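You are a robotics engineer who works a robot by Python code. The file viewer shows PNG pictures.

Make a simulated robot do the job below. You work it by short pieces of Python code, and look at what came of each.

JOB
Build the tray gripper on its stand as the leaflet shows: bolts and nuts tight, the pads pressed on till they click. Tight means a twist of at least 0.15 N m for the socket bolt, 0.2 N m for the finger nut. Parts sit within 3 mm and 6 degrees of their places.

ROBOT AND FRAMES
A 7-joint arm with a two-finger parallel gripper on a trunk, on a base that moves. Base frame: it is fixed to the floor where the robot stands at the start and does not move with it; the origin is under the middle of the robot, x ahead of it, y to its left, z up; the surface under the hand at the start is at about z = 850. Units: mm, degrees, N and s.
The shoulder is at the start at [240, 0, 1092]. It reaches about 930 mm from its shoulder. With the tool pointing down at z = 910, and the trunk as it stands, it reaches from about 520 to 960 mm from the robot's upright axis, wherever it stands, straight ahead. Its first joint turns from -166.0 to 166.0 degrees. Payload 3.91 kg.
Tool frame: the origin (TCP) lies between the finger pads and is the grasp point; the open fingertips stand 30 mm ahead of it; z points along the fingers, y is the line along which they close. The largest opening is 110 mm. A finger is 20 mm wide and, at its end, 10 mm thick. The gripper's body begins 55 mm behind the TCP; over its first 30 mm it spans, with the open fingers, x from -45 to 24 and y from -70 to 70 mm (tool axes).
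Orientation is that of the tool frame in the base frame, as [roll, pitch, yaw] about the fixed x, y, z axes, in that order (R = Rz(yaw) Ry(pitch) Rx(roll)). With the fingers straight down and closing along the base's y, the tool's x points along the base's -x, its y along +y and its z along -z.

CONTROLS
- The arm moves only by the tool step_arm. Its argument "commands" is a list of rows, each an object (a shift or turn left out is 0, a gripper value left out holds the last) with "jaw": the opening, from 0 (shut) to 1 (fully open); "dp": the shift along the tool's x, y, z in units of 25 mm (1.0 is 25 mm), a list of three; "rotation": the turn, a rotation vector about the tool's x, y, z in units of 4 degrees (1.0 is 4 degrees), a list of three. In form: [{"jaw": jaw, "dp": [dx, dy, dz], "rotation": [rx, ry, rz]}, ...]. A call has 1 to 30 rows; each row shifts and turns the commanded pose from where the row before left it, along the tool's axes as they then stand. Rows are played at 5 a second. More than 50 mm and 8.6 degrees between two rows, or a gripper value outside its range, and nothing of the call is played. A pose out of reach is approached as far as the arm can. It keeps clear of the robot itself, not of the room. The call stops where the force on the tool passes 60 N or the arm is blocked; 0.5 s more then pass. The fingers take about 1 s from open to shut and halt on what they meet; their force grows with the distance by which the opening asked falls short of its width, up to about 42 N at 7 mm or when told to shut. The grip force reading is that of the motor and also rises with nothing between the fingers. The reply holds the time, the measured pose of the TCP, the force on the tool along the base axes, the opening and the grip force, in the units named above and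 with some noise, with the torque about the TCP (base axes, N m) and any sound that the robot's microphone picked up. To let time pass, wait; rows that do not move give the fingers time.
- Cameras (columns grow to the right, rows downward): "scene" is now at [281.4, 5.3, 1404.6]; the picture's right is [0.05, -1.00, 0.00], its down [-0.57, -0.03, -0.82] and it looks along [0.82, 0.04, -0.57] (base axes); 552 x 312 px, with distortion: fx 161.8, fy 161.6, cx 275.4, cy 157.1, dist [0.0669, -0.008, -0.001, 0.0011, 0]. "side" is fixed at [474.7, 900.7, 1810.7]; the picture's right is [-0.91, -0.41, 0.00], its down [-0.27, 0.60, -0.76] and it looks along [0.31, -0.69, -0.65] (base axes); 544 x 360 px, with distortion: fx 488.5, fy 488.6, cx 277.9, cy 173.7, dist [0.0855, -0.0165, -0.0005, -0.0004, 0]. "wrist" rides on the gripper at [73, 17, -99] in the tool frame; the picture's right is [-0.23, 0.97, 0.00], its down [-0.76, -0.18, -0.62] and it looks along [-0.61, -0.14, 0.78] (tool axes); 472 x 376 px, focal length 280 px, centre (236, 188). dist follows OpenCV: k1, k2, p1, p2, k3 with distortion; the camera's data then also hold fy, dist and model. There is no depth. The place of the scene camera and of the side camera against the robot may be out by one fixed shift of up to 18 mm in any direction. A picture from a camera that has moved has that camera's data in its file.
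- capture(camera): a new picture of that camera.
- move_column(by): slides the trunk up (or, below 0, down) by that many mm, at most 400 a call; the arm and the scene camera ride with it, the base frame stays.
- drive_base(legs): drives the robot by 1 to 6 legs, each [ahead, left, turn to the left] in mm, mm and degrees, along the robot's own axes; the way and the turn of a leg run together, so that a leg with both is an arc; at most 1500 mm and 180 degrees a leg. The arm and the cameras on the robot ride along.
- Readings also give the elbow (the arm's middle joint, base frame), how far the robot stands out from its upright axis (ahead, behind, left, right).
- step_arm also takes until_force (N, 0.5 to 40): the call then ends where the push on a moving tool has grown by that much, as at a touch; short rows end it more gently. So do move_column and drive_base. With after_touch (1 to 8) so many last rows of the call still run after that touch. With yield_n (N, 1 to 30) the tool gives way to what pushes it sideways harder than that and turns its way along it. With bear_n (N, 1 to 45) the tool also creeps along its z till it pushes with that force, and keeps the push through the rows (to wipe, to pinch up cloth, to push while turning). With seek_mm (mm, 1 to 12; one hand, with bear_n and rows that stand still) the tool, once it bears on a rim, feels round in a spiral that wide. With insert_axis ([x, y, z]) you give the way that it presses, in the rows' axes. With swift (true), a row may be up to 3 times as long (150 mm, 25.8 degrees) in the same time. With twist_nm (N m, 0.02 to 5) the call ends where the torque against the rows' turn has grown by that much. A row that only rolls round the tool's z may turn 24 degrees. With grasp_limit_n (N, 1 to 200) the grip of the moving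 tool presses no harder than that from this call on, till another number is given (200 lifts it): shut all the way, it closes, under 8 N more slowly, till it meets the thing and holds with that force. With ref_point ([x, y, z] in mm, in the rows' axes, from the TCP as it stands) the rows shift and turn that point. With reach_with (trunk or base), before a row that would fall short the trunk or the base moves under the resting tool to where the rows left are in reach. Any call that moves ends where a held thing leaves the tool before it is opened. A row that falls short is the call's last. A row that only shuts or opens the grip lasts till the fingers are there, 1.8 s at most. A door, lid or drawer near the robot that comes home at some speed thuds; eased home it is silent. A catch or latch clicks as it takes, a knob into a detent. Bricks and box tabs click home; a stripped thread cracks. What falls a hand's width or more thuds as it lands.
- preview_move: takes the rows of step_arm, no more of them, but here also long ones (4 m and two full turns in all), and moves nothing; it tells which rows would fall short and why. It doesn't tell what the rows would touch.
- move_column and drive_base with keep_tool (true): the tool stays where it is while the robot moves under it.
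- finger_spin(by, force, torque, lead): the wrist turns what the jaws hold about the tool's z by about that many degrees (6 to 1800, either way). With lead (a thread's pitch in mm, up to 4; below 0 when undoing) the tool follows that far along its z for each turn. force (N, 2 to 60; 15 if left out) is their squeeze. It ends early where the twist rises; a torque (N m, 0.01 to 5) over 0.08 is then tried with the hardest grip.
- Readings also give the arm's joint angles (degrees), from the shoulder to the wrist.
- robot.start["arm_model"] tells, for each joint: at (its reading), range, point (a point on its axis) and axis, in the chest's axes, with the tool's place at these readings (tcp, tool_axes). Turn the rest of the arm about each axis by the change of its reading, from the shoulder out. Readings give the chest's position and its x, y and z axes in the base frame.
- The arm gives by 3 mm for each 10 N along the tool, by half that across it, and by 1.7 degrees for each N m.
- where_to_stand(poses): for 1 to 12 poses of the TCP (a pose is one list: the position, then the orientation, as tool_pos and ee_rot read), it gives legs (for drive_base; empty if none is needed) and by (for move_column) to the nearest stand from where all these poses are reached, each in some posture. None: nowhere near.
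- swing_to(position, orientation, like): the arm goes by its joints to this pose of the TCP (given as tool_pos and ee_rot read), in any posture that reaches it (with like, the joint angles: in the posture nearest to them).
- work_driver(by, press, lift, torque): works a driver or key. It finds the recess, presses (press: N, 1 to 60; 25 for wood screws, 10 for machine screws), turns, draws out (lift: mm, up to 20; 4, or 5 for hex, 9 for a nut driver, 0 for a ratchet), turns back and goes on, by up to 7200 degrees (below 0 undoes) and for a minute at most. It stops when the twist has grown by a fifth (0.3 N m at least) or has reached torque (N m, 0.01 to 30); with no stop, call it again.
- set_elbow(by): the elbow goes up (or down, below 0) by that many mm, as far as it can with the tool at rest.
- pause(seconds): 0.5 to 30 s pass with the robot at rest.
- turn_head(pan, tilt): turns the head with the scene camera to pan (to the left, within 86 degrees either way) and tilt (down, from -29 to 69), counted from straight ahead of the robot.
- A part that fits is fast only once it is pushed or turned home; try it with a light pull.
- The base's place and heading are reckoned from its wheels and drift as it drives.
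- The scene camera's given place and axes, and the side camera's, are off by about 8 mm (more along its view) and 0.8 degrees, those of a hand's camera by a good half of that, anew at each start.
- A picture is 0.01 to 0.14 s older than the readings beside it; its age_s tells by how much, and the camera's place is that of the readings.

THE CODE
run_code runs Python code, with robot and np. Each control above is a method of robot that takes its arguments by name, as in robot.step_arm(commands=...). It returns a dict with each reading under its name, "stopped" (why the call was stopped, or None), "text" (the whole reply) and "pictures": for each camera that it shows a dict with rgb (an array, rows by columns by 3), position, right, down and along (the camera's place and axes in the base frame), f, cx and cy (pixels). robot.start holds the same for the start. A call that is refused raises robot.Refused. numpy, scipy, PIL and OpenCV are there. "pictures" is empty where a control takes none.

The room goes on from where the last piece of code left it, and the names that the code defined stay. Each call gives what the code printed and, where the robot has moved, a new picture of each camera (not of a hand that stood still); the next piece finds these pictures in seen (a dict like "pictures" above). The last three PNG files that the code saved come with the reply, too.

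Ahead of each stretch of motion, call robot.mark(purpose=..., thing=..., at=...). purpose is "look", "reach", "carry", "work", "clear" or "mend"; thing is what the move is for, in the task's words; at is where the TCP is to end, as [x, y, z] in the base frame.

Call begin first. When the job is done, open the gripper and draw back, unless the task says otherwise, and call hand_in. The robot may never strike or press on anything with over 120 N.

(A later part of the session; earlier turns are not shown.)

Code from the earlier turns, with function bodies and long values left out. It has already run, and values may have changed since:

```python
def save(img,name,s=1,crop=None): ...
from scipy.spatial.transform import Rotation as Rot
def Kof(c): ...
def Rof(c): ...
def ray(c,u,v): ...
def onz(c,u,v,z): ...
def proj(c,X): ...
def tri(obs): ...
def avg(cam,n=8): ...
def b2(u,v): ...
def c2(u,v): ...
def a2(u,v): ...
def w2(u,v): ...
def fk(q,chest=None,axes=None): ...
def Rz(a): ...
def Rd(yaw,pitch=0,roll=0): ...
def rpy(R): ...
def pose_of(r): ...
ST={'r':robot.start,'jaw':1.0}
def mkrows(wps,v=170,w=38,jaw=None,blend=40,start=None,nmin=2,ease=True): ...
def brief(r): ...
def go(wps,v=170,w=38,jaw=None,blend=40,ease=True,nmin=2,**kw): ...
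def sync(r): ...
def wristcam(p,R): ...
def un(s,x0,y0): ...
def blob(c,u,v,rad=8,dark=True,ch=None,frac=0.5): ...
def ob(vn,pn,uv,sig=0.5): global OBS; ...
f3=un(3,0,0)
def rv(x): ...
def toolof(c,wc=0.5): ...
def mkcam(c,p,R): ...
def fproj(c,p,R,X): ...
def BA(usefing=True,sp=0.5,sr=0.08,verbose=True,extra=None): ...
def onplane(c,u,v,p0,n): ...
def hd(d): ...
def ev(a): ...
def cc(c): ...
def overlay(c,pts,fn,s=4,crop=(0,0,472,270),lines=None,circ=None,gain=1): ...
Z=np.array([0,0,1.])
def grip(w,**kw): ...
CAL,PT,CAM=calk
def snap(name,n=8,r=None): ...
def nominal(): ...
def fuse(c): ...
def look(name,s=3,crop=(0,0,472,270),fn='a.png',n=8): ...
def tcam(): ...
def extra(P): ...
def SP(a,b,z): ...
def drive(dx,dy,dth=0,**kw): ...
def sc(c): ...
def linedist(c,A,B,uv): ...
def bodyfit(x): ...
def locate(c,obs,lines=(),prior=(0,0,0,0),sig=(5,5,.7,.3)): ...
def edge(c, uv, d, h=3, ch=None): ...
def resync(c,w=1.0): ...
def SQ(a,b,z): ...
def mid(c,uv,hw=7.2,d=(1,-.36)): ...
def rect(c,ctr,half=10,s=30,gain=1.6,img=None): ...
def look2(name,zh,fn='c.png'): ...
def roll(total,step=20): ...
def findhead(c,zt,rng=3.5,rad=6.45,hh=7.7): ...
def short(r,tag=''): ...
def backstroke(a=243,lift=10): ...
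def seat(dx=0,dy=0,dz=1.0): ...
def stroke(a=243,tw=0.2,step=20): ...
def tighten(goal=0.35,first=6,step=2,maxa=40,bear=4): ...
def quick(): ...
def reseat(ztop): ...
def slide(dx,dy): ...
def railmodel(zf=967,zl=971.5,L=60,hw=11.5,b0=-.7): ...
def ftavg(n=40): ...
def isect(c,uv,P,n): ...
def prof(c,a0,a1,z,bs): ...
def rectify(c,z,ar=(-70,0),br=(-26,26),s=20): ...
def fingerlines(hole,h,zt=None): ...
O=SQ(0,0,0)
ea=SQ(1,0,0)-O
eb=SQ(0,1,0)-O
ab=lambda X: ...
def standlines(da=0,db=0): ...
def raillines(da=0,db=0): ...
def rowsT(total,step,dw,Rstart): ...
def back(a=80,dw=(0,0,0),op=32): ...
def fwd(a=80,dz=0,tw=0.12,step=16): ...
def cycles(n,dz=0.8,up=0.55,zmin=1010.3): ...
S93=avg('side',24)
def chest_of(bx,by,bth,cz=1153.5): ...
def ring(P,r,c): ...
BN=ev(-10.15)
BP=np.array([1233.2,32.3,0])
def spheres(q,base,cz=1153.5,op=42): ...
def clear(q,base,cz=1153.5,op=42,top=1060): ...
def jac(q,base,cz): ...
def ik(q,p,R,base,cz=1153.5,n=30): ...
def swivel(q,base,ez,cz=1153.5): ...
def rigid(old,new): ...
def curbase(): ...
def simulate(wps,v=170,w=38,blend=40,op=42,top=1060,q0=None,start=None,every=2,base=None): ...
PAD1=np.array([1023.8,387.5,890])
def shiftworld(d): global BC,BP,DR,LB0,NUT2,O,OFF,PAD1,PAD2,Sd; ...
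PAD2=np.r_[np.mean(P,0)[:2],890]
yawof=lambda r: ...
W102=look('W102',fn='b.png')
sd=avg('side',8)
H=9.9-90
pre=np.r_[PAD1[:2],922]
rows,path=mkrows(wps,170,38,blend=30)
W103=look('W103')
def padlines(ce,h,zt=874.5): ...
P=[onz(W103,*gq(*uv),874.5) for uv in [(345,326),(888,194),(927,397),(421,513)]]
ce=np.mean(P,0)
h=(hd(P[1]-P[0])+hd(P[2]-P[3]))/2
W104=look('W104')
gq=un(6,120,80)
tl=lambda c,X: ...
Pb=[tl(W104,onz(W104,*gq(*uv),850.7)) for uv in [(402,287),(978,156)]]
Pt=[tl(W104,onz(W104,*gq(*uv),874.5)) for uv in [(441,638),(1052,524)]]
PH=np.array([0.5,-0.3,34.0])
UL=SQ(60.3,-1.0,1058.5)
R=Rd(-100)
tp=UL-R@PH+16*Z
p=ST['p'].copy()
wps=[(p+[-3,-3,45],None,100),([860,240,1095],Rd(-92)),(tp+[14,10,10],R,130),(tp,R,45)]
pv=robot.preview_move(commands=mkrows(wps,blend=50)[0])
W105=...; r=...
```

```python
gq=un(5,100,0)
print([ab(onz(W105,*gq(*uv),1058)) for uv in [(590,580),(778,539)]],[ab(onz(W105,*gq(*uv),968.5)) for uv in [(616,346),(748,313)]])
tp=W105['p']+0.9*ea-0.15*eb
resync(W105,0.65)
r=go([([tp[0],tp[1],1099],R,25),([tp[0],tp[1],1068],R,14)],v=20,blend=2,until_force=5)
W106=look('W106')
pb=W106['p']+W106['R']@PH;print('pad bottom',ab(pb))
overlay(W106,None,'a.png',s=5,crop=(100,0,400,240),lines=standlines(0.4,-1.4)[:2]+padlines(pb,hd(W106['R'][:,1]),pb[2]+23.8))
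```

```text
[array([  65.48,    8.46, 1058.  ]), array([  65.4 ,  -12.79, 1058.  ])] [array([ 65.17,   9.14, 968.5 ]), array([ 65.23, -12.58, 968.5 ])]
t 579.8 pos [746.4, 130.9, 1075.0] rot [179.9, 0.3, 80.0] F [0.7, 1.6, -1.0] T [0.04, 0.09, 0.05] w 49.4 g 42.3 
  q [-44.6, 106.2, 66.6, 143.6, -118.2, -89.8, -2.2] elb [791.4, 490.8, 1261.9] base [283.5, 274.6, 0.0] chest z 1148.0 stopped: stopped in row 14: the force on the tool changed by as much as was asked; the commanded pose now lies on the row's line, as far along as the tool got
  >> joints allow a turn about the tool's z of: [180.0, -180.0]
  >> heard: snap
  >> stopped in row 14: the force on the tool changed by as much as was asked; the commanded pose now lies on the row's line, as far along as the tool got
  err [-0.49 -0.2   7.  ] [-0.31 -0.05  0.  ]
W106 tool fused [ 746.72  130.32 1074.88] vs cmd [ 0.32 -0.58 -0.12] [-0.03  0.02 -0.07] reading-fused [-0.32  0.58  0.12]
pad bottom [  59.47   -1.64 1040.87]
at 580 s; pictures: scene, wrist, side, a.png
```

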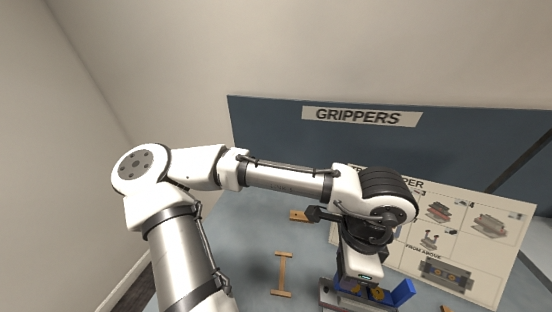

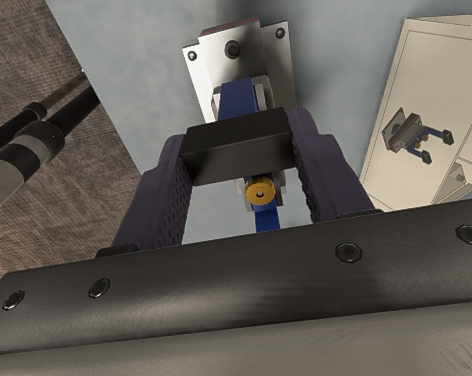

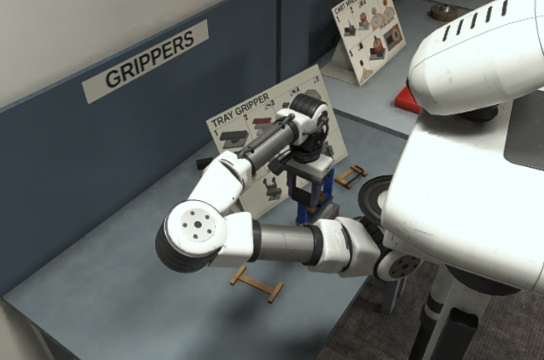

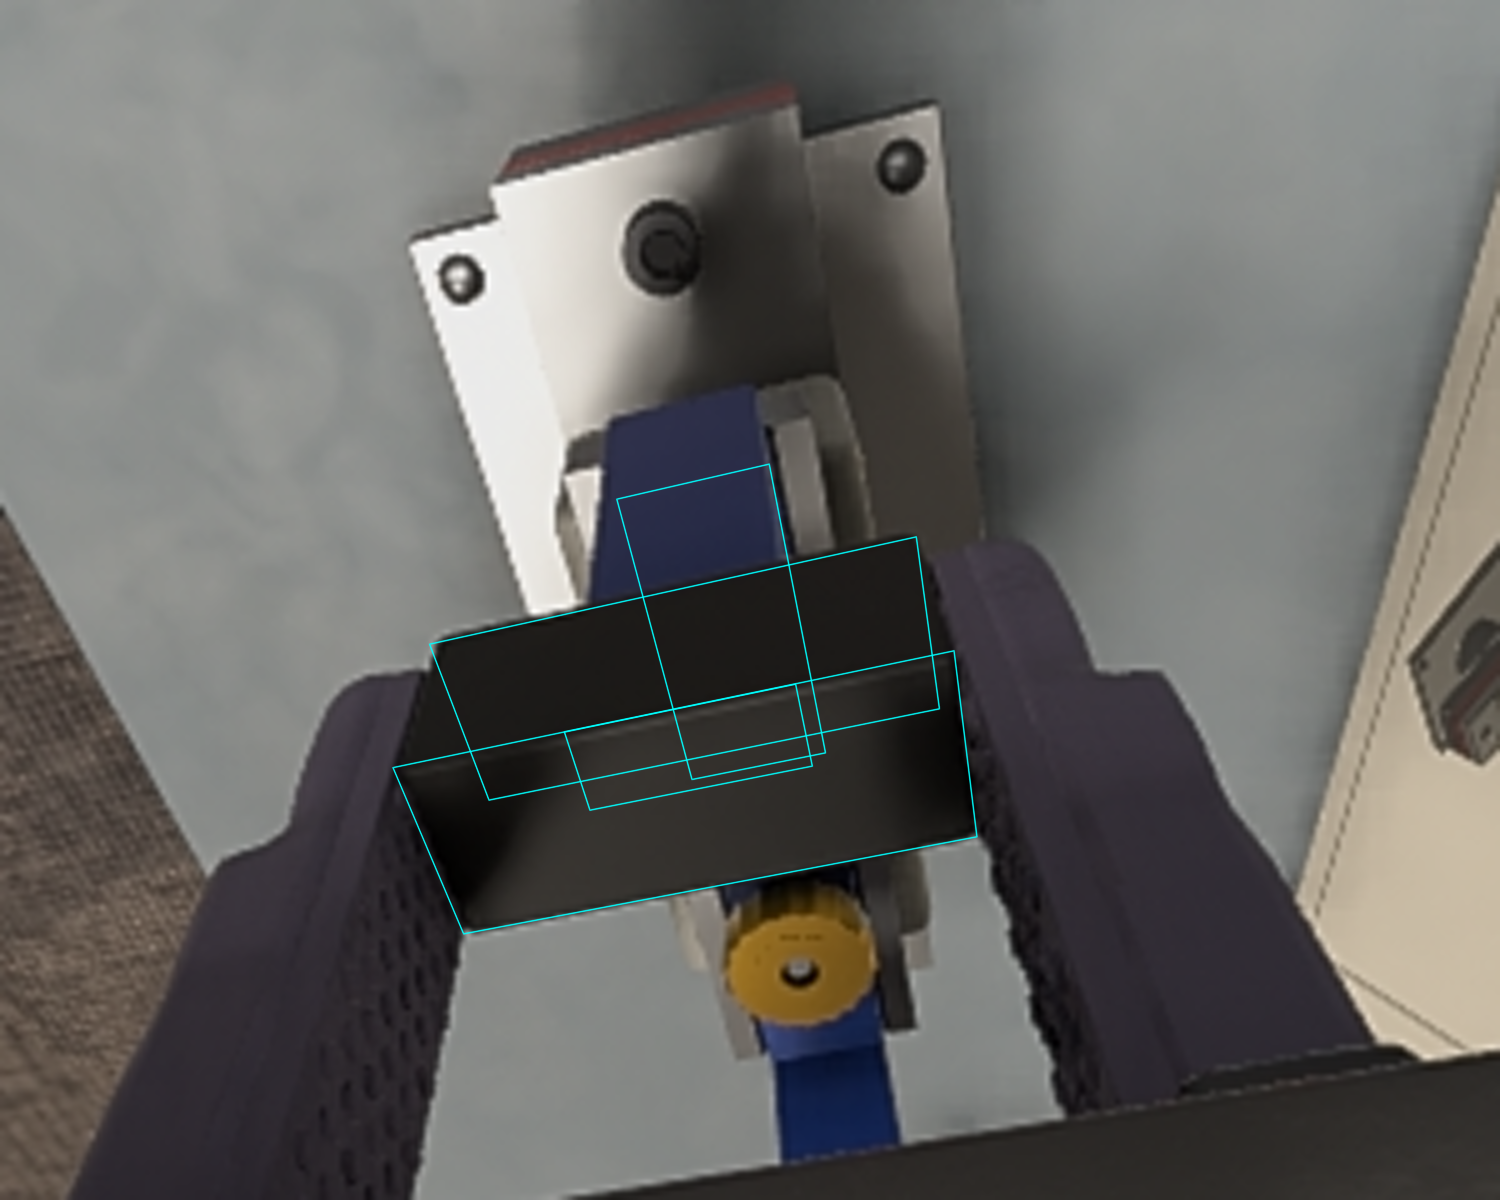

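```python
def zmove(dz,tag,n=2):
    r=robot.step_arm(commands=[{'dp':[0,0,dz/n/25]}]*n+[{'dp':[0,0,0]}]*3);ST['r']=r
    print(tag,r['tool_pos'],[l for l in r['text'].split('\n') if l.startswith(('mean','heard','contact','stopped'))]);return r
robot.mark(purpose='work',thing='press the first pad home and try it',at=[746.7,130.3,1075])
r=zmove(3.0,'press')
r=zmove(-3.8,'pull')
W107=look('W107')
```

```text
press [746.4, 130.8, 1075.0] ['contact_force: [-2.1, 0.7, 6.4]', 'mean force: [-1.9, 0.93, 5.34]']
pull [747.1, 132.6, 1076.7] ['contact_force: [-1.4, -0.2, -0.4]', 'mean force: [-1.61, 0.43, -0.73]', 'heard: pop']
W107 tool fused [ 747.22  131.2  1076.33] vs cmd [0.82 0.3  1.33] [ 0.31 -0.12 -0.12] reading-fused [-0.12  1.4   0.37]
at 582 s; pictures: scene, wrist, side, a.png
```

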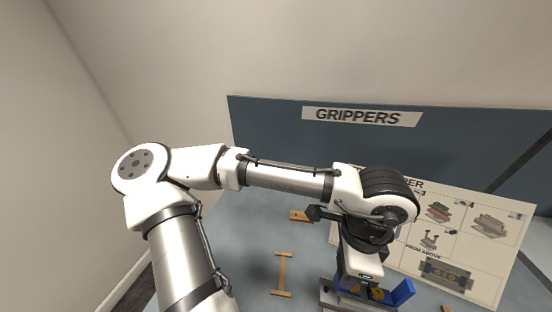

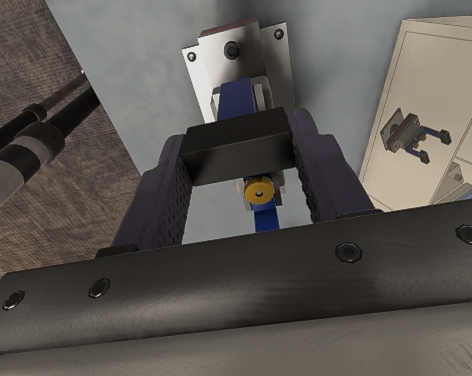

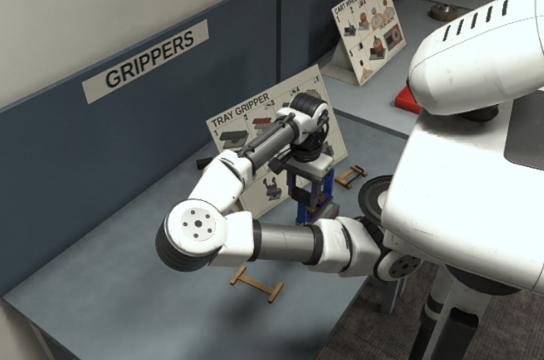

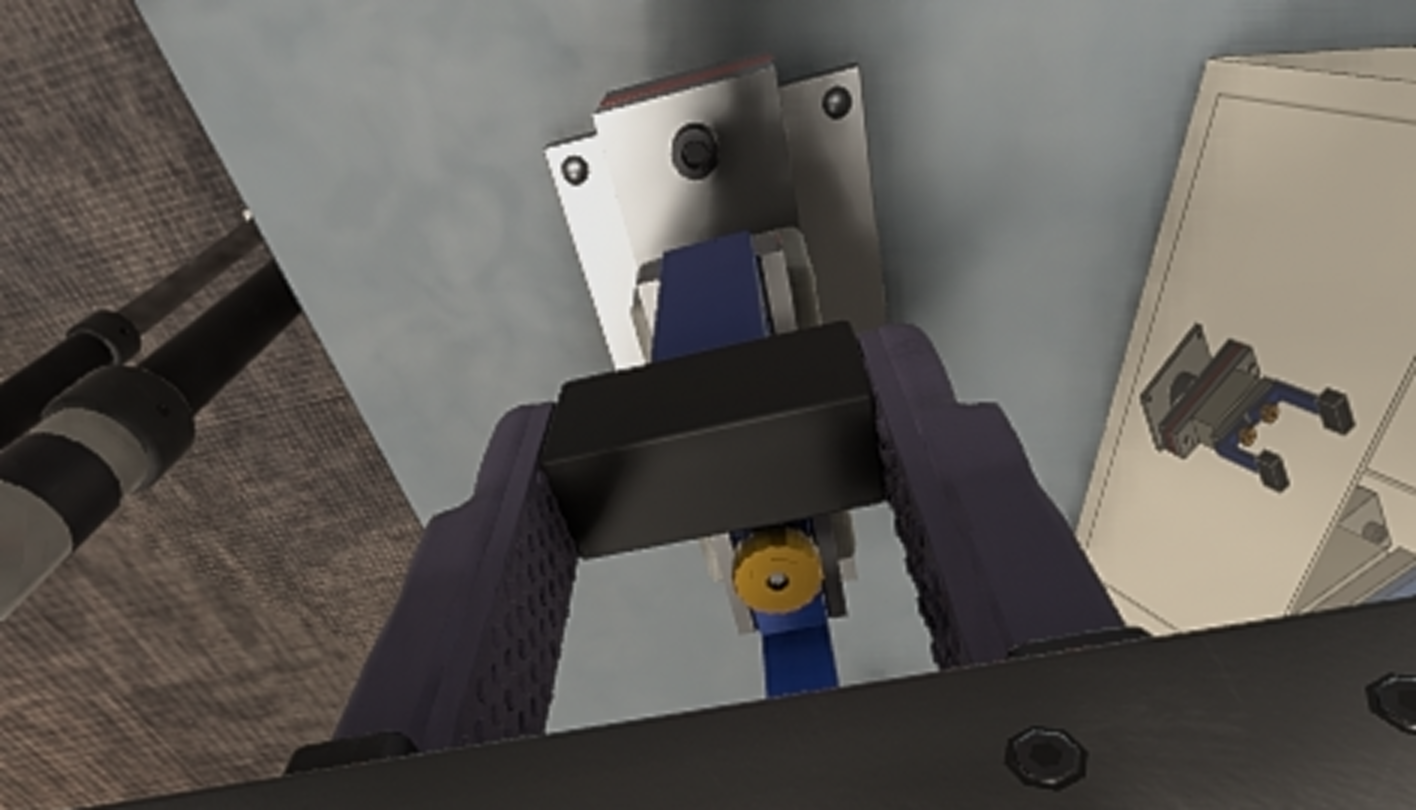

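```python
robot.mark(purpose='mend',thing='press the first pad home again',at=[747,131,1075])
resync(W107,0.8)
xy=(W106['p']*.4+W107['p']*.6)[:2]+[-0.2,0.2]
r=go([(np.r_[xy,1095],R)],v=40)
r=go([(np.r_[xy,1080],R,20),(np.r_[xy,1068.5],R,10)],v=20,blend=2,until_force=28)
W108=look('W108')
pb=W108['p']+W108['R']@PH;print('pad bottom',ab(pb))
overlay(W108,None,'a.png',s=5,crop=(100,0,400,240),lines=standlines(0.4,-1.4)[:2]+padlines(pb,hd(W108['R'][:,1]),pb[2]+23.8))
```

```text
t 583.3 pos [746.8, 131.4, 1095.1] rot [179.8, 0.0, 79.9] F [-0.2, 1.0, -1.3] T [0.01, 0.0, -0.05] w 49.4 g 42.1 
  q [-44.5, 107.1, 63.3, 142.0, -121.0, -91.9, -1.9] elb [790.8, 489.5, 1271.1] base [283.5, 274.6, 0.0] chest z 1148.0 stopped: None
  >> joints allow a turn about the tool's z of: [180.0, -180.0]
  err [-0.02  0.35  0.1 ] [-0.03 -0.2  -0.1 ]
t 586.1 pos [746.6, 131.3, 1074.3] rot [-180.0, 0.2, 80.1] F [-0.1, 1.3, 16.7] T [-0.01, 0.1, -0.03] w 49.4 g 41.7 
  q [-44.6, 106.4, 66.9, 143.4, -118.1, -89.7, -2.1] elb [791.4, 491.1, 1264.5] base [283.5, 274.6, 0.0] chest z 1148.8 stopped: None
  >> joints allow a turn about the tool's z of: [180.0, -180.0]
  >> heard: snap
  err [-0.22  0.25  5.8 ] [-0.2   0.03  0.1 ]
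W108 tool fused [ 746.21  130.49 1074.5 ] vs cmd [-0.61 -0.56  6.  ] [-0.2   0.06  0.04] reading-fused [ 0.39  0.81 -0.2 ]
pad bottom [  59.62   -1.03 1040.49]
at 586 s; pictures: scene, wrist, side, a.png
```

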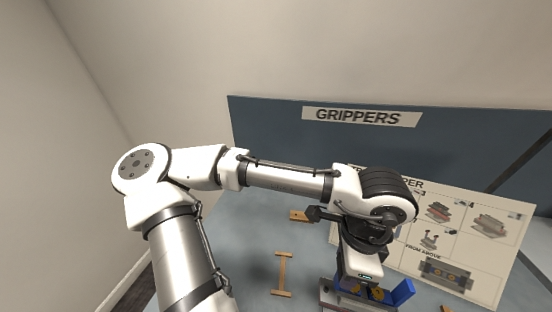

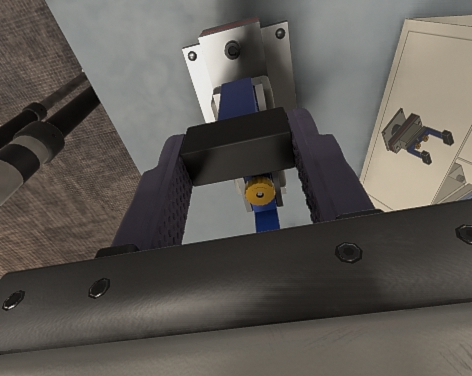

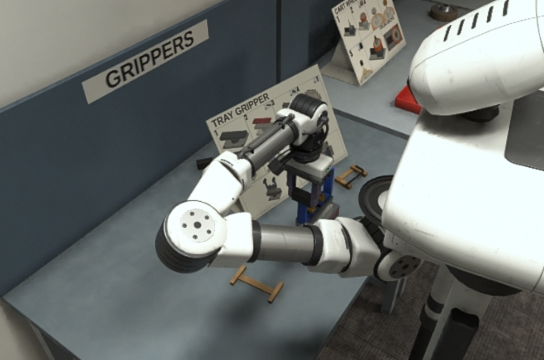

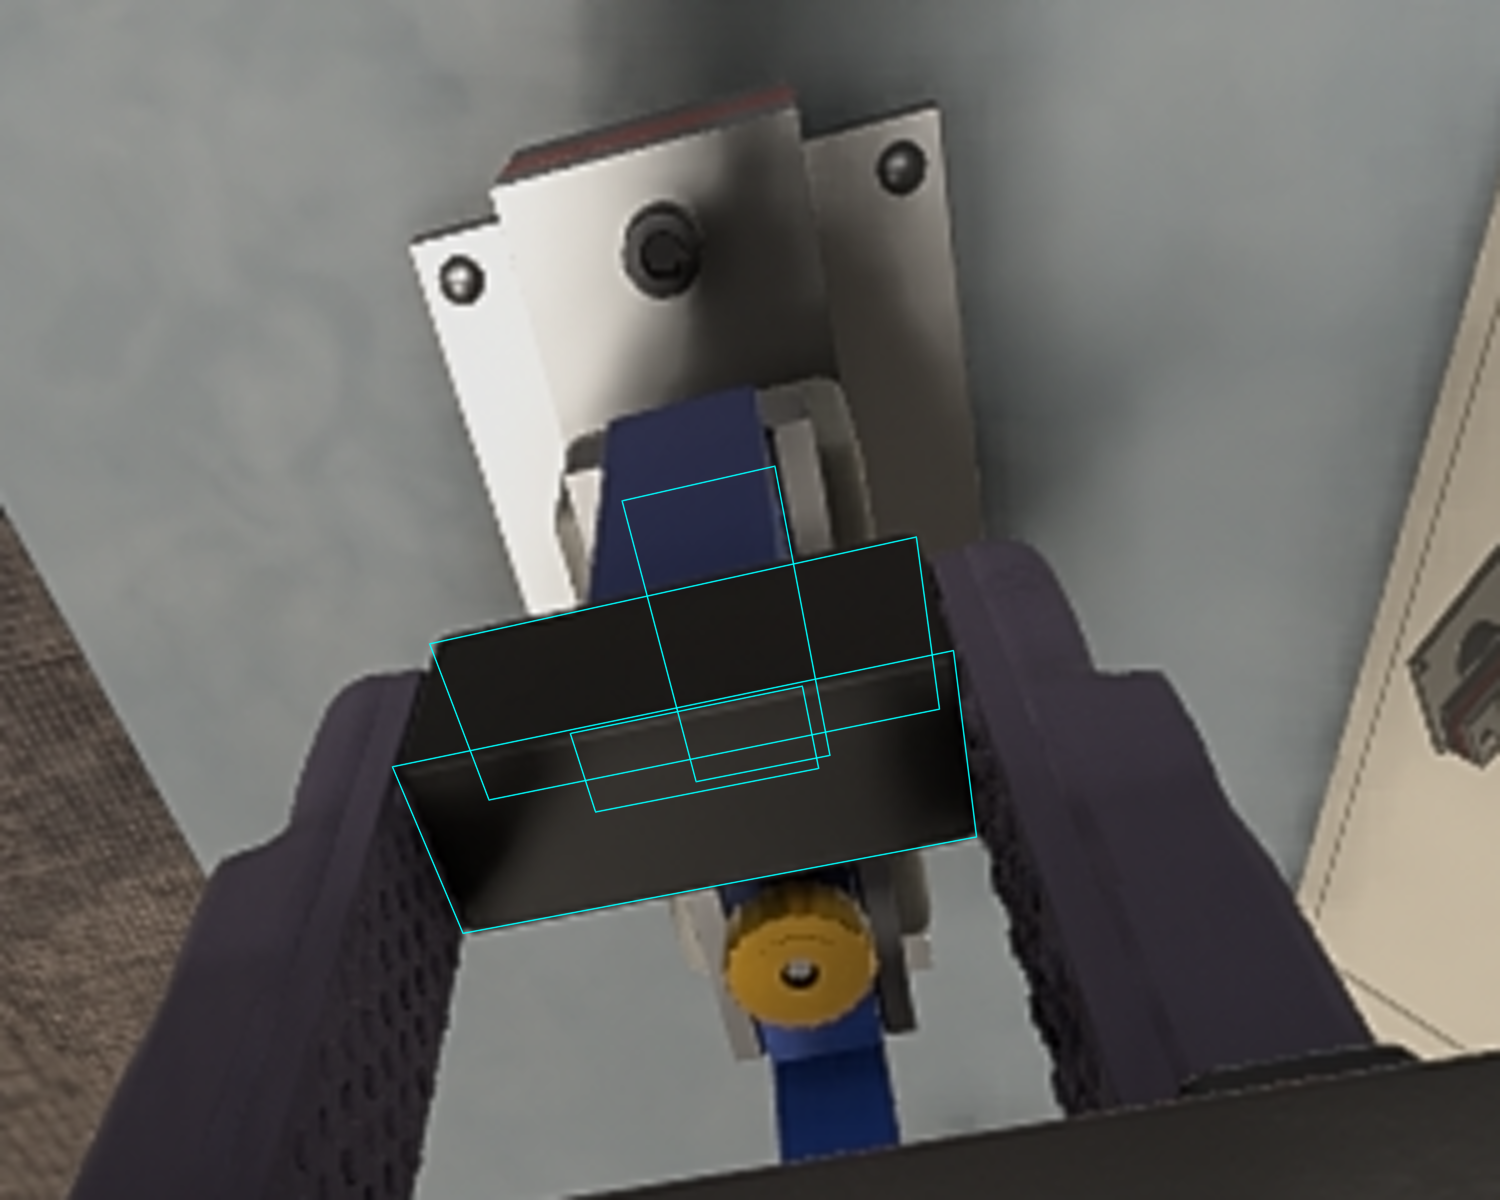

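```python
def meanF(r): 
    import json;return np.array(json.loads([l for l in r['text'].split('\n') if l.startswith('mean')][0].split(':')[1]))
def lightpull(F0,goal=-2.2):
    f=F0;tot=0
    for k in range(5):
        d=max(0.35,(f-(1.5 if k==0 else goal-.3))*0.27);r=zmove(-d,'pull %.2f'%d,n=3 if k==0 else 1);tot+=d;f=meanF(r)[2]
        if 'pop' in r['text'] or f<goal: break
    return r,tot
robot.mark(purpose='work',thing='try the first pad with a light pull',at=[746.7,130.8,1075])
r,tot=lightpull(16.7)
```

```text
pull 4.10 [746.6, 131.3, 1074.3] ['contact_force: [0.1, 2.5, 5.7]', 'mean force: [0.74, 1.9, 5.74]']
pull 2.22 [746.6, 131.3, 1074.3] ['contact_force: [-0.5, -0.4, -0.7]', 'mean force: [0.3, 0.89, -0.25]']
pull 0.61 [746.7, 131.2, 1074.3] ['contact_force: [-3.3, 1.9, -2.2]', 'mean force: [-2.84, 0.12, -3.52]']
at 589 s; pictures: scene, wrist, side
```

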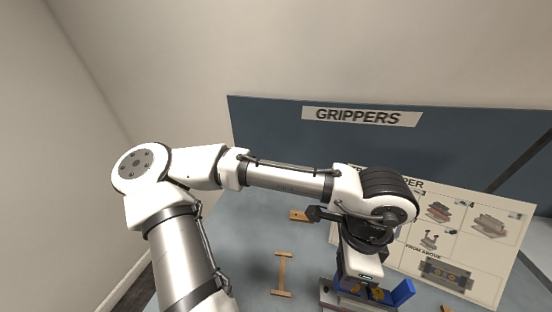

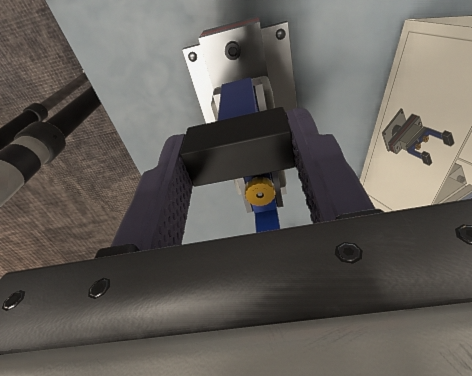

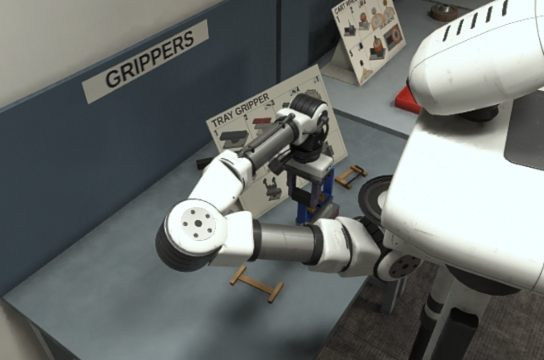

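```python
W109=look('W109')
print('collar',tri([(W109,*f3(122,425)),(dict(CAM['W38'],position=CAM['W38']['position']+np.array([155.4,216.3,0])),*f3(212,748))]))
BP=BP+2.5*BN
b,cz=curbase();B=(b[0]+95,b[1],b[2]);print(B)
H2=42.3-90;R2=Rd(H2)
out=np.array([835,175,1125.])
q1=simulate([(W109['p']+[0,3,40],Rd(-100),90),(out,Rd(-80))],start=(W109['p'],W109['R']),op=68,top=1065,every=20)
st=(out+[95,0,0],Rd(-80));pre=np.r_[PAD2[:2],918]-7*BN
print('side way')
simulate([([1120,175,1010],Rd(-52)),(pre+[12,90,14],R2),(pre,R2),(np.r_[PAD2[:2],888],R2)],q0=q1,start=st,base=B,op=68,top=1065,every=3)
print('over the top')
simulate([([1085,70,1175],Rd(-55)),(pre+[-6,25,200],R2),(pre+[-5,0,100],R2),(pre,R2),(np.r_[PAD2[:2],888],R2)],q0=q1,start=st,base=B,op=68,top=1065,every=2)
```

```text
W109 tool fused [ 746.45  130.97 1074.71] vs cmd [-0.37 -0.08  6.21] [-0.01  0.04 -0.02] reading-fused [ 0.25  0.23 -0.41]
collar (array([335.59,  92.92, 690.84]), [array([ 8.92, -1.  ]), array([-6.77,  2.06])])
(np.float64(384.30015434973956), np.float64(272.5942002315246), np.float64(0.08594360481195855))
0 [ 746.  131. 1075.] [ -45.  106.   67.  143. -118.  -90.   -2.] ez 1264 {'leaf': (199.0, 'finger'), 'board': (424.0, 'body'), 'upr': (17.0, 'finger')} 
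8 [ 835.  175. 1125.] [ -53.  108.   65.  129. -119.  -96.   -2.] ez 1273 {'leaf': (184.0, 'finger'), 'board': (342.0, 'body'), 'upr': (53.0, 'finger')} 
side way
0 [ 930.  175. 1125.] [ -53.  108.   65.  129. -119.  -96.   -2.] ez 1273 {'leaf': (137.0, 'finger'), 'board': (249.0, 'body'), 'upr': (132.0, 'finger')} 
3 [ 985.  175. 1092.] [ -50.  107.   74.  123. -113.  -93.   -4.] ez 1262 {'leaf': (110.0, 'conn'), 'board': (196.0, 'body'), 'upr': (133.0, 'upper')} 
6 [1068.  175. 1041.] [ -44.  104.   85.  111. -105.  -90.   -7.] ez 1240 {'leaf': (77.0, 'body'), 'board': (118.0, 'body'), 'upr': (133.0, 'upper')} 
9 [1126.  142.  993.] [ -35.  101.   92.   98. -100.  -86.  -12.] ez 1215 {'leaf': (51.0, 'body'), 'board': (61.0, 'body'), 'upr': (133.0, 'upper')} 
12 [1142.   56.  949.] [-21.  97.  96.  89. -97. -84. -18.] ez 1189 {'leaf': (44.0, 'body'), 'board': (31.0, 'body'), 'upr': (122.0, 'upper')} 
15 [1141.  -35.  923.] [ -8.  94.  98.  78. -96. -83. -22.] ez 1170 {'leaf': (27.0, 'fore90'), 'board': (17.0, 'body'), 'upr': (104.0, 'upper')} 
18 [1143.  -69.  888.] [ -2.  91. 100.  71. -94. -81. -21.] ez 1149 {'leaf': (9.0, 'fore140'), 'board': (9.0, 'body'), 'upr': (90.0, 'upper')} 
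over the top
0 [ 930.  175. 1125.] [ -53.  108.   65.  129. -119.  -96.   -2.] ez 1273 {'leaf': (137.0, 'finger'), 'board': (249.0, 'body'), 'upr': (132.0, 'finger')} 
2 [ 956.  157. 1133.] [ -49.  110.   68.  124. -119.  -96.   -4.] ez 1284 {'leaf': (120.0, 'finger'), 'board': (220.0, 'body'), 'upr': (133.0, 'upper')} 
4 [1009.  122. 1150.] [ -40.  114.   73.  111. -118.  -96.   -8.] ez 1302 {'leaf': (88.0, 'finger'), 'board': (164.0, 'body'), 'upr': (133.0, 'upper')} 
6 [1061.   85. 1167.] [ -31.  116.   78.   97. -117.  -97.  -12.] ez 1312 {'leaf': (38.0, 'finger'), 'board': (110.0, 'body'), 'upr': (133.0, 'upper')} 
8 [1097.   38. 1159.] [ -21.  116.   84.   87. -115.  -97.  -15.] ez 1308 {'leaf': (21.0, 'finger'), 'board': (69.0, 'body'), 'upr': (132.0, 'upper')} 
10 [1119.  -17. 1130.] [ -11.  113.   90.   77. -113.  -95.  -18.] ez 1291 {'leaf': (49.0, 'finger'), 'board': (40.0, 'body'), 'upr': (123.0, 'upper')} 
12 [1130.  -52. 1083.] [  -5.  109.   94.   73. -110.  -92.  -20.] ez 1266 {'leaf': (57.0, 'body'), 'board': (24.0, 'body'), 'upr': (116.0, 'upper')} 
14 [1131.  -65. 1019.] [  -3.  105.   98.   74. -106.  -87.  -22.] ez 1235 {'leaf': (28.0, 'cam'), 'board': (21.0, 'body'), 'upr': (110.0, 'upper')} 
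16 [1134.  -68.  953.] [  -3.  100.  102.   74. -103.  -82.  -22.] ez 1202 {'leaf': (40.0, 'fore115'), 'board': (17.0, 'body'), 'upr': (102.0, 'upper')} 
18 [1141.  -69.  896.] [  -1.   95.  105.   72. -100.  -78.  -21.] ez 1172 {'leaf': (11.0, 'fore140'), 'board': (11.0, 'body'), 'upr': (94.0, 'upper')} 
19 [1143.  -69.  888.] [ -1.  94. 105.  71. -99. -77. -21.] ez 1167 {'leaf': (9.0, 'fore140'), 'board': (9.0, 'body'), 'upr': (92.0, 'upper')}
at 589 s; pictures: a.png
```

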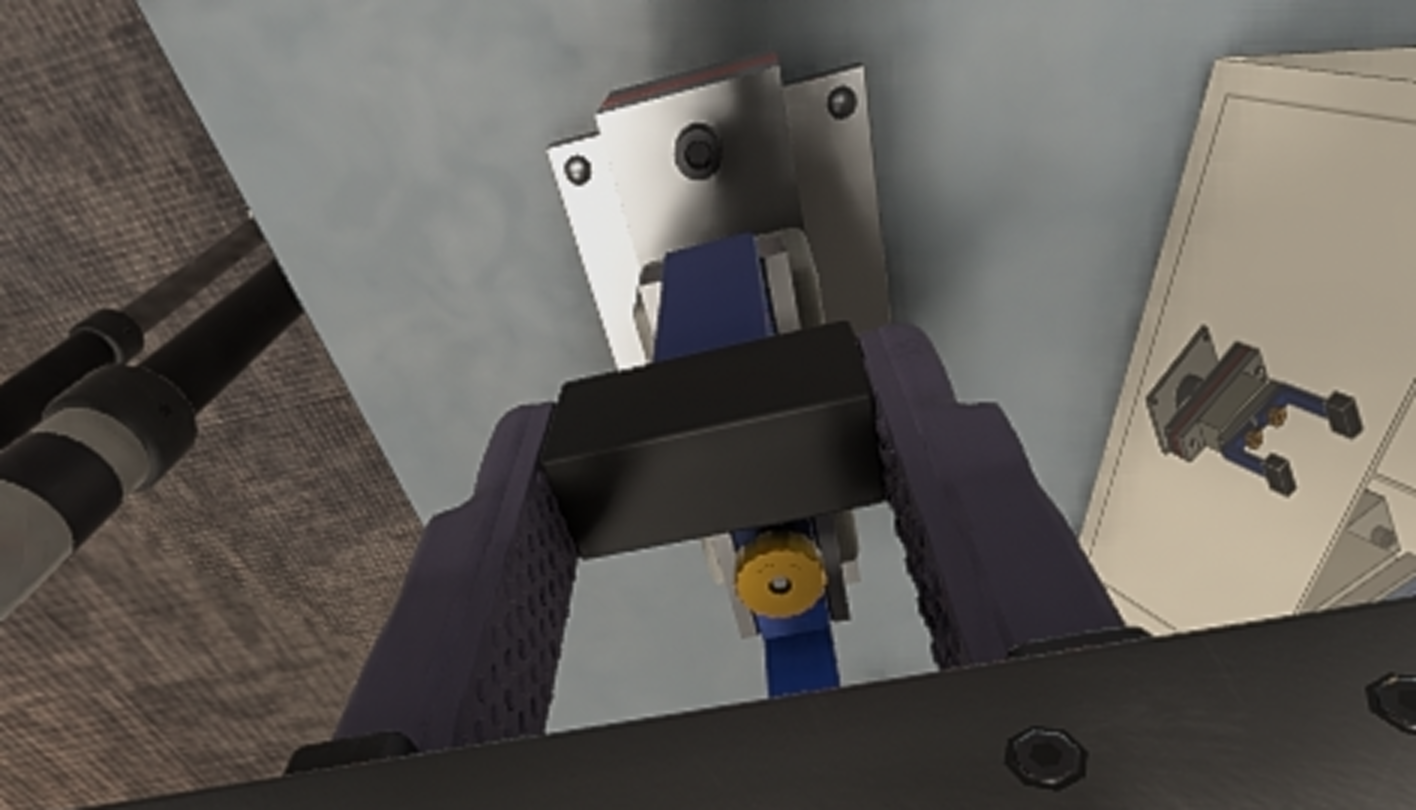

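```python
ST['p']=W109['p']+[0.4,0,1.1];ST['R']=Rot.from_matrix([W109['R'],Rd(-100)]).mean().as_matrix()
robot.mark(purpose='clear',thing='first pad',at=[float(x) for x in out])
r=go([(ST['p']-[0,0,1.1],None)],jaw=68,nmin=3)
r=go([(ST['p']+[0,3,42],Rd(-100),90),(out,Rd(-78))],blend=25)
W110=look('W110',fn='b.png')
robot.mark(purpose='reach',thing='second pad',at=[float(PAD2[0]),float(PAD2[1]),887])
r=drive(95,0,0)
W111=look('W111')
```

```text
t 590.7 pos [746.6, 131.2, 1074.4] rot [180.0, 0.1, 80.0] F [0.4, 0.5, 0.0] T [0.0, -0.01, -0.02] w 68.0 g 0.1 
  q [-44.5, 106.5, 66.7, 143.5, -118.3, -89.9, -2.3] elb [790.6, 490.6, 1264.5] base [283.5, 274.6, 0.0] chest z 1148.5 stopped: None
  >> joints allow a turn about the tool's z of: [180.0, -180.0]
  err [-0.25  0.23 -0.31] [-0.09 -0.    0.01]
t 592.8 pos [836.0, 175.2, 1126.4] rot [-180.0, -0.1, 102.4] F [-0.2, -0.3, -0.3] T [-0.04, 0.0, -0.01] w 68.0 g 0.0 
  q [-52.9, 107.9, 65.3, 129.3, -119.5, -96.6, -4.5] elb [758.1, 522.7, 1272.5] base [283.5, 274.6, 0.0] chest z 1148.7 stopped: None
  >> joints allow a turn about the tool's z of: [180.0, -170.0]
  err [1.  0.2 1.4] [0.1  0.02 0.4 ]
W110 tool fused [ 835.96  174.62 1126.18] vs cmd [ 0.96 -0.38  1.18] [ 0.14 -0.02  0.39] reading-fused [0.04 0.58 0.22]
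t 594.2 pos [929.2, 176.3, 1126.8] rot [-179.9, -0.1, 102.4] F [-0.2, -0.3, -0.6] T [-0.01, 0.05, -0.02] w 68.0 g 0.2 
  q [-52.8, 107.9, 65.3, 129.4, -119.5, -96.6, -4.5] elb [851.2, 522.1, 1272.7] base [380.6, 274.0, 0.2] chest z 1149.0 stopped: None
W111 tool fused [ 929.47  176.03 1126.21] vs cmd [-2.98 -0.29  1.21] [0.11 0.07 0.14] reading-fused [-0.27  0.27  0.59]
at 594 s; pictures: scene, wrist, side, b.png, a.png
```

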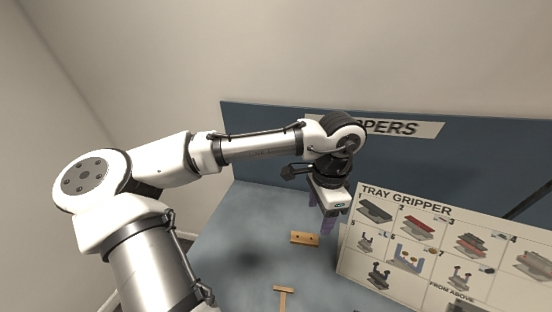

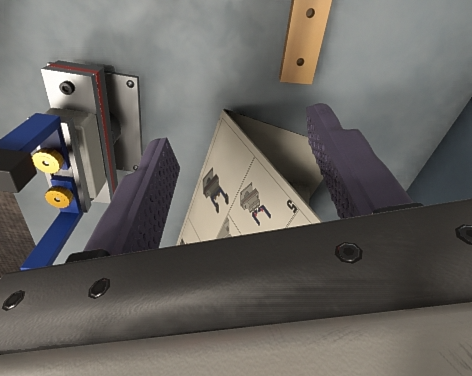

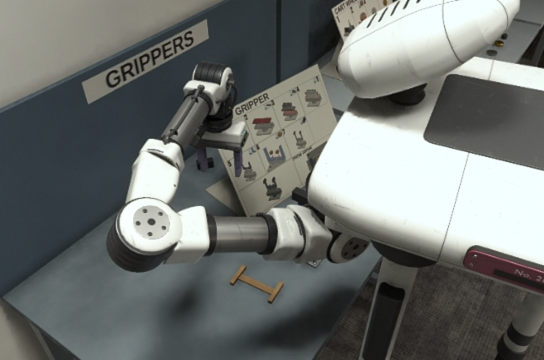

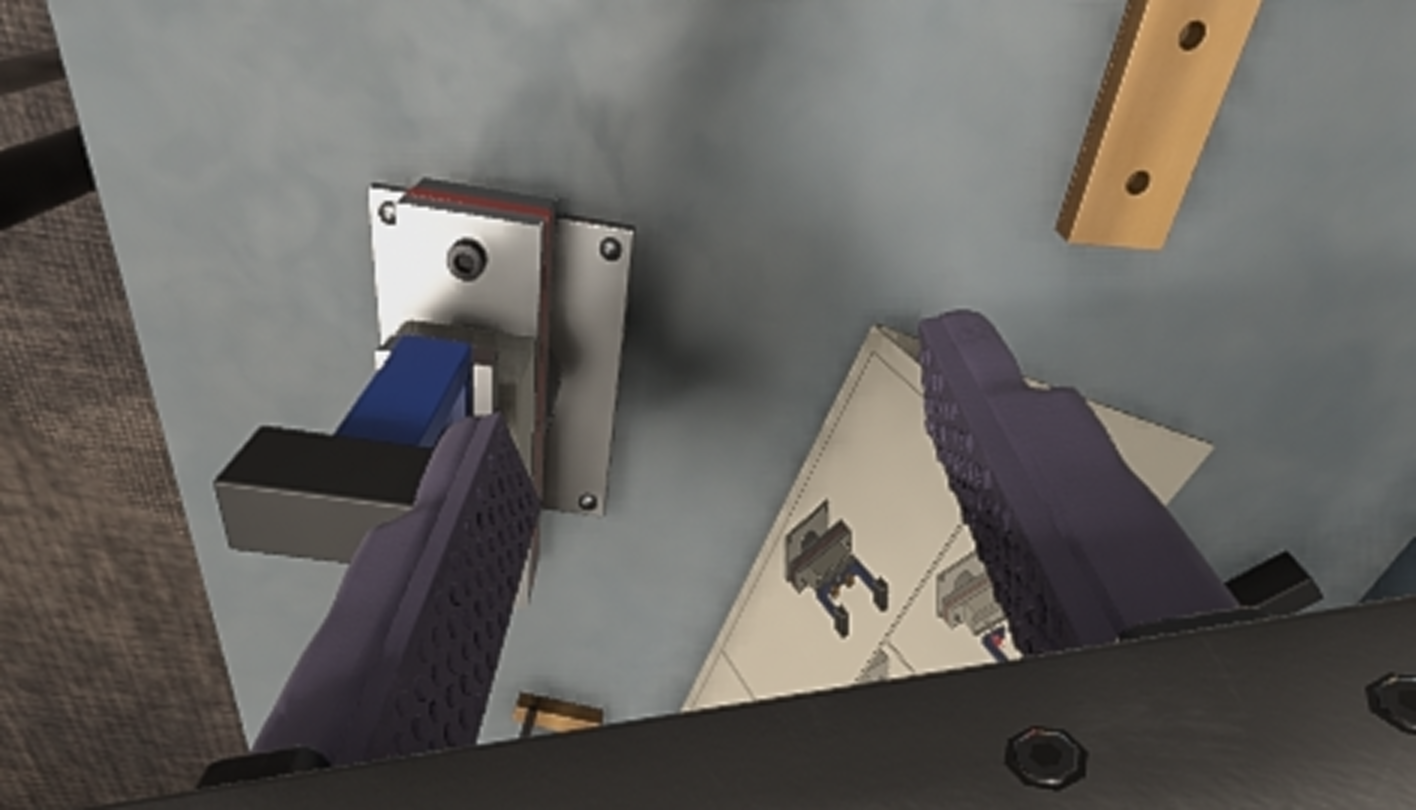

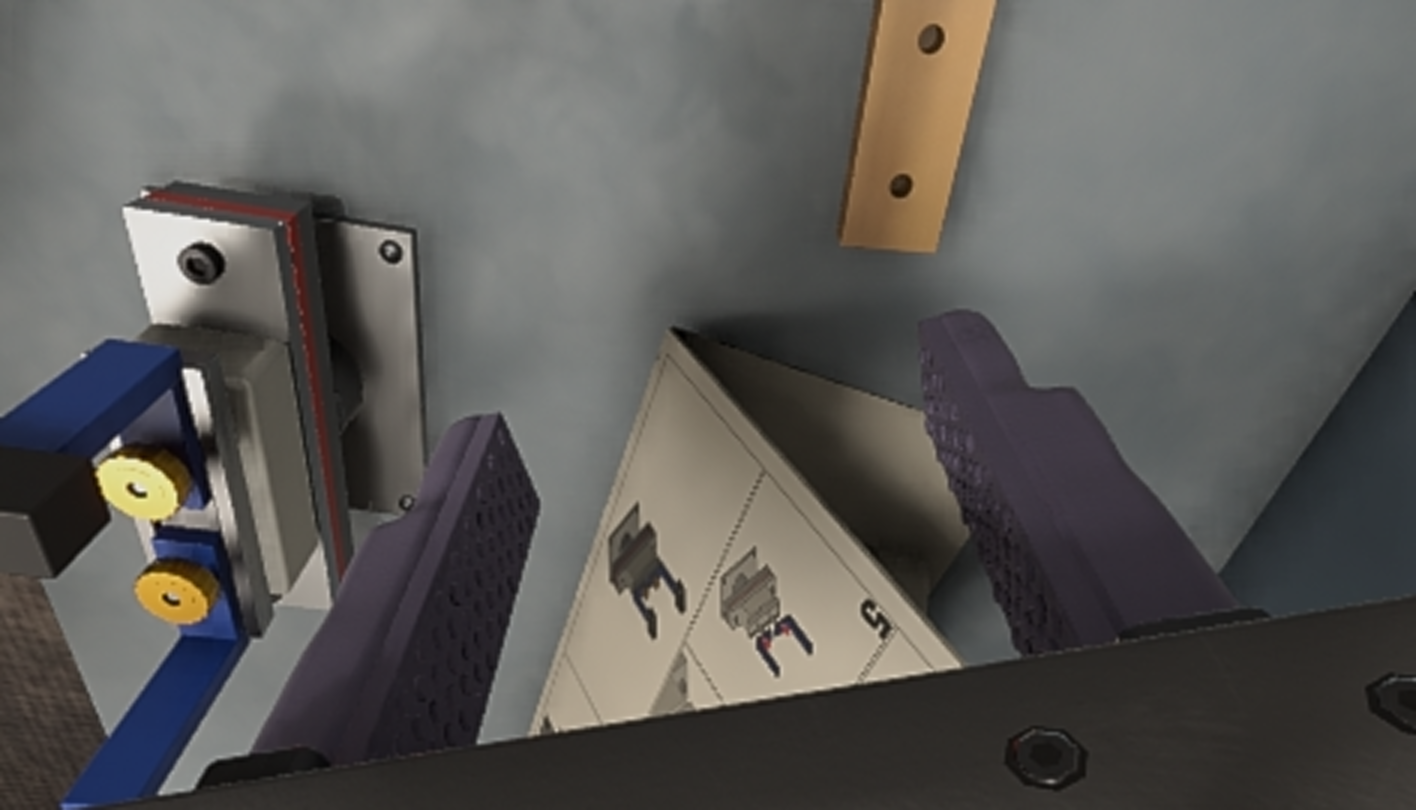

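```python
pairs=[((610,248),(391,251),857),((588,501),(406,503),857),((1192,35),(931,39),869.7),((1138,182),(901,186),869.7),((875,350),(667,353),860.6),((465,262),(199,265),926)]
old=[onz(W110,*f3(*a),z) for a,b,z in pairs];new=[onz(W111,*f3(*b),z) for a,b,z in pairs]
T2=rigid(old,new);print([b-a for a,b in zip(old,new)],T2(PAD2)-PAD2,T2(O)-O)
shiftworld(T2(PAD2)*.5+T2(O)*.5-PAD2*.5-O*.5)
print('board',[(onz(W111,*f3(*uv),850.7)-BP)@BN for uv in [(1412,293),(1222,570)]])
resync(W111,0.9)
mouth=np.r_[PAD2[:2]+[0,72],928]
wps=[([1115,165,1010],Rd(-52)),(mouth+[3,40,10],R2,130),(mouth,R2,90)]
q=simulate(wps,op=68,top=1065,every=2,blend=50)
b,cz=curbase();qq=swivel(q,b,1275,cz)
simulate([(np.r_[PAD2[:2]+[-3,4],918],R2),(np.r_[PAD2[:2],887],R2)],q0=qq,start=(mouth,R2),op=68,top=1065,v=60)
r=go(wps,blend=50)
W112=look('W112')
overlay(W112,None,'a.png',s=4,crop=(60,40,400,270),lines=padlines(PAD2,42.3)+[[BP+850.7*Z+t*ev(79.85) for t in (-200,200)]],gain=1.8)
print(clear(r['joint angles'],*curbase(),op=68))
```

```text
rot -0.28970032139109686
[array([-1.26,  1.35,  0.  ]), array([-3.17,  1.23,  0.  ]), array([-0.27,  1.27,  0.  ]), array([-0.37,  1.03,  0.  ]), array([-2.46,  1.1 ,  0.  ]), array([-0.96,  1.62,  0.  ])] [-2.36 -0.1   0.  ] [-1.64  1.96  0.  ]
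board [np.float64(1.1122692897503368), np.float64(2.7549682733500185)]
0 [ 930.  176. 1126.] [ -53.  108.   65.  129. -120.  -97.   -4.] ez 1273 {'leaf': (139.0, 'finger'), 'board': (247.0, 'body'), 'upr': (132.0, 'upper')} 
2 [ 956.  174. 1110.] [ -51.  107.   70.  127. -116.  -95.   -5.] ez 1268 {'leaf': (127.0, 'conn'), 'board': (221.0, 'body'), 'upr': (132.0, 'upper')} 
4 [1011.  171. 1075.] [ -48.  106.   78.  119. -110.  -92.   -7.] ez 1255 {'leaf': (91.0, 'conn'), 'board': (169.0, 'body'), 'upr': (132.0, 'upper')} 
6 [1066.  168. 1041.] [ -43.  104.   85.  111. -105.  -90.   -9.] ez 1239 {'leaf': (68.0, 'body'), 'board': (117.0, 'body'), 'upr': (132.0, 'upper')} 
8 [1109.  154. 1009.] [ -38.  102.   90.  102. -102.  -87.  -12.] ez 1223 {'leaf': (54.0, 'body'), 'board': (77.0, 'body'), 'upr': (132.0, 'upper')} 
10 [1126.  118.  982.] [-31. 100.  93.  97. -99. -86. -15.] ez 1208 {'leaf': (40.0, 'body'), 'board': (54.0, 'body'), 'upr': (132.0, 'upper')} 
12 [1136.   76.  957.] [-25.  98.  96.  92. -98. -84. -18.] ez 1194 {'leaf': (35.0, 'body'), 'board': (38.0, 'body'), 'upr': (125.0, 'upper')} 
14 [1142.   37.  938.] [-18.  96.  97.  87. -96. -83. -20.] ez 1182 {'leaf': (48.0, 'fore45'), 'board': (26.0, 'body'), 'upr': (118.0, 'upper')} 
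16 [1141.    8.  929.] [-14.  95.  98.  83. -96. -83. -21.] ez 1175 {'leaf': (36.0, 'fore45'), 'board': (22.0, 'body'), 'upr': (114.0, 'upper')} 
17 [1141.    4.  928.] [-14.  95.  98.  83. -96. -83. -21.] ez 1175 {'leaf': (34.0, 'fore65'), 'board': (21.0, 'body'), 'upr': (113.0, 'upper')} 
0 [1141.    4.  928.] [  -7.  113.  122.   83. -120.  -64.  -15.] ez 1275 {'leaf': (39.0, 'fore45'), 'board': (21.0, 'body'), 'upr': (118.0, 'upper')} 
2 [1140.   -7.  926.] [  -5.  113.  122.   82. -120.  -64.  -15.] ez 1272 {'leaf': (37.0, 'fore65'), 'board': (20.0, 'body'), 'upr': (117.0, 'upper')} 
4 [1139.  -29.  923.] [  -2.  112.  123.   79. -120.  -65.  -16.] ez 1264 {'leaf': (35.0, 'fore65'), 'board': (17.0, 'body'), 'upr': (114.0, 'upper')} 
6 [1139.  -47.  915.] [   1.  110.  123.   76. -120.  -65.  -16.] ez 1255 {'leaf': (35.0, 'fore90'), 'board': (14.0, 'body'), 'upr': (109.0, 'upper')} 
8 [1139.  -64.  907.] [   3.  108.  124.   73. -120.  -66.  -17.] ez 1245 {'leaf': (29.0, 'fore115'), 'board': (11.0, 'body'), 'upr': (103.0, 'upper')} 
10 [1141.  -68.  890.] [   4.  107.  124.   72. -119.  -65.  -17.] ez 1233 {'leaf': (20.0, 'fore140'), 'board': (9.0, 'body'), 'upr': (99.0, 'upper')} 
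11 [1141.  -68.  887.] [   4.  106.  125.   72. -119.  -65.  -17.] ez 1231 {'leaf': (18.0, 'fore140'), 'board': (9.0, 'body'), 'upr': (98.0, 'upper')} 
t 597.8 pos [1139.5, 5.6, 928.8] rot [-179.8, 0.0, 132.4] F [0.0, -0.8, -0.5] T [0.0, -0.01, 0.0] w 68.0 g 0.1 
  q [-13.9, 94.5, 97.3, 83.3, -95.5, -83.3, -21.0] elb [975.1, 327.3, 1171.0] base [381.1, 274.0, 0.2] chest z 1148.8 stopped: None
  >> joints allow a turn about the tool's z of: [190.0, -150.0]
  err [-1.39  2.01  0.8 ] [-0.13  0.15  0.1 ]
W112 tool fused [1139.14    5.12  928.66] vs cmd [-1.75  1.53  0.66] [-0.05  0.12 -0.02] reading-fused [0.36 0.48 0.14]
{'leaf': (35.0, 'fore65'), 'board': (22.0, 'body'), 'upr': (116.0, 'upper')}
at 598 s; pictures: scene, wrist, side, a.png
```

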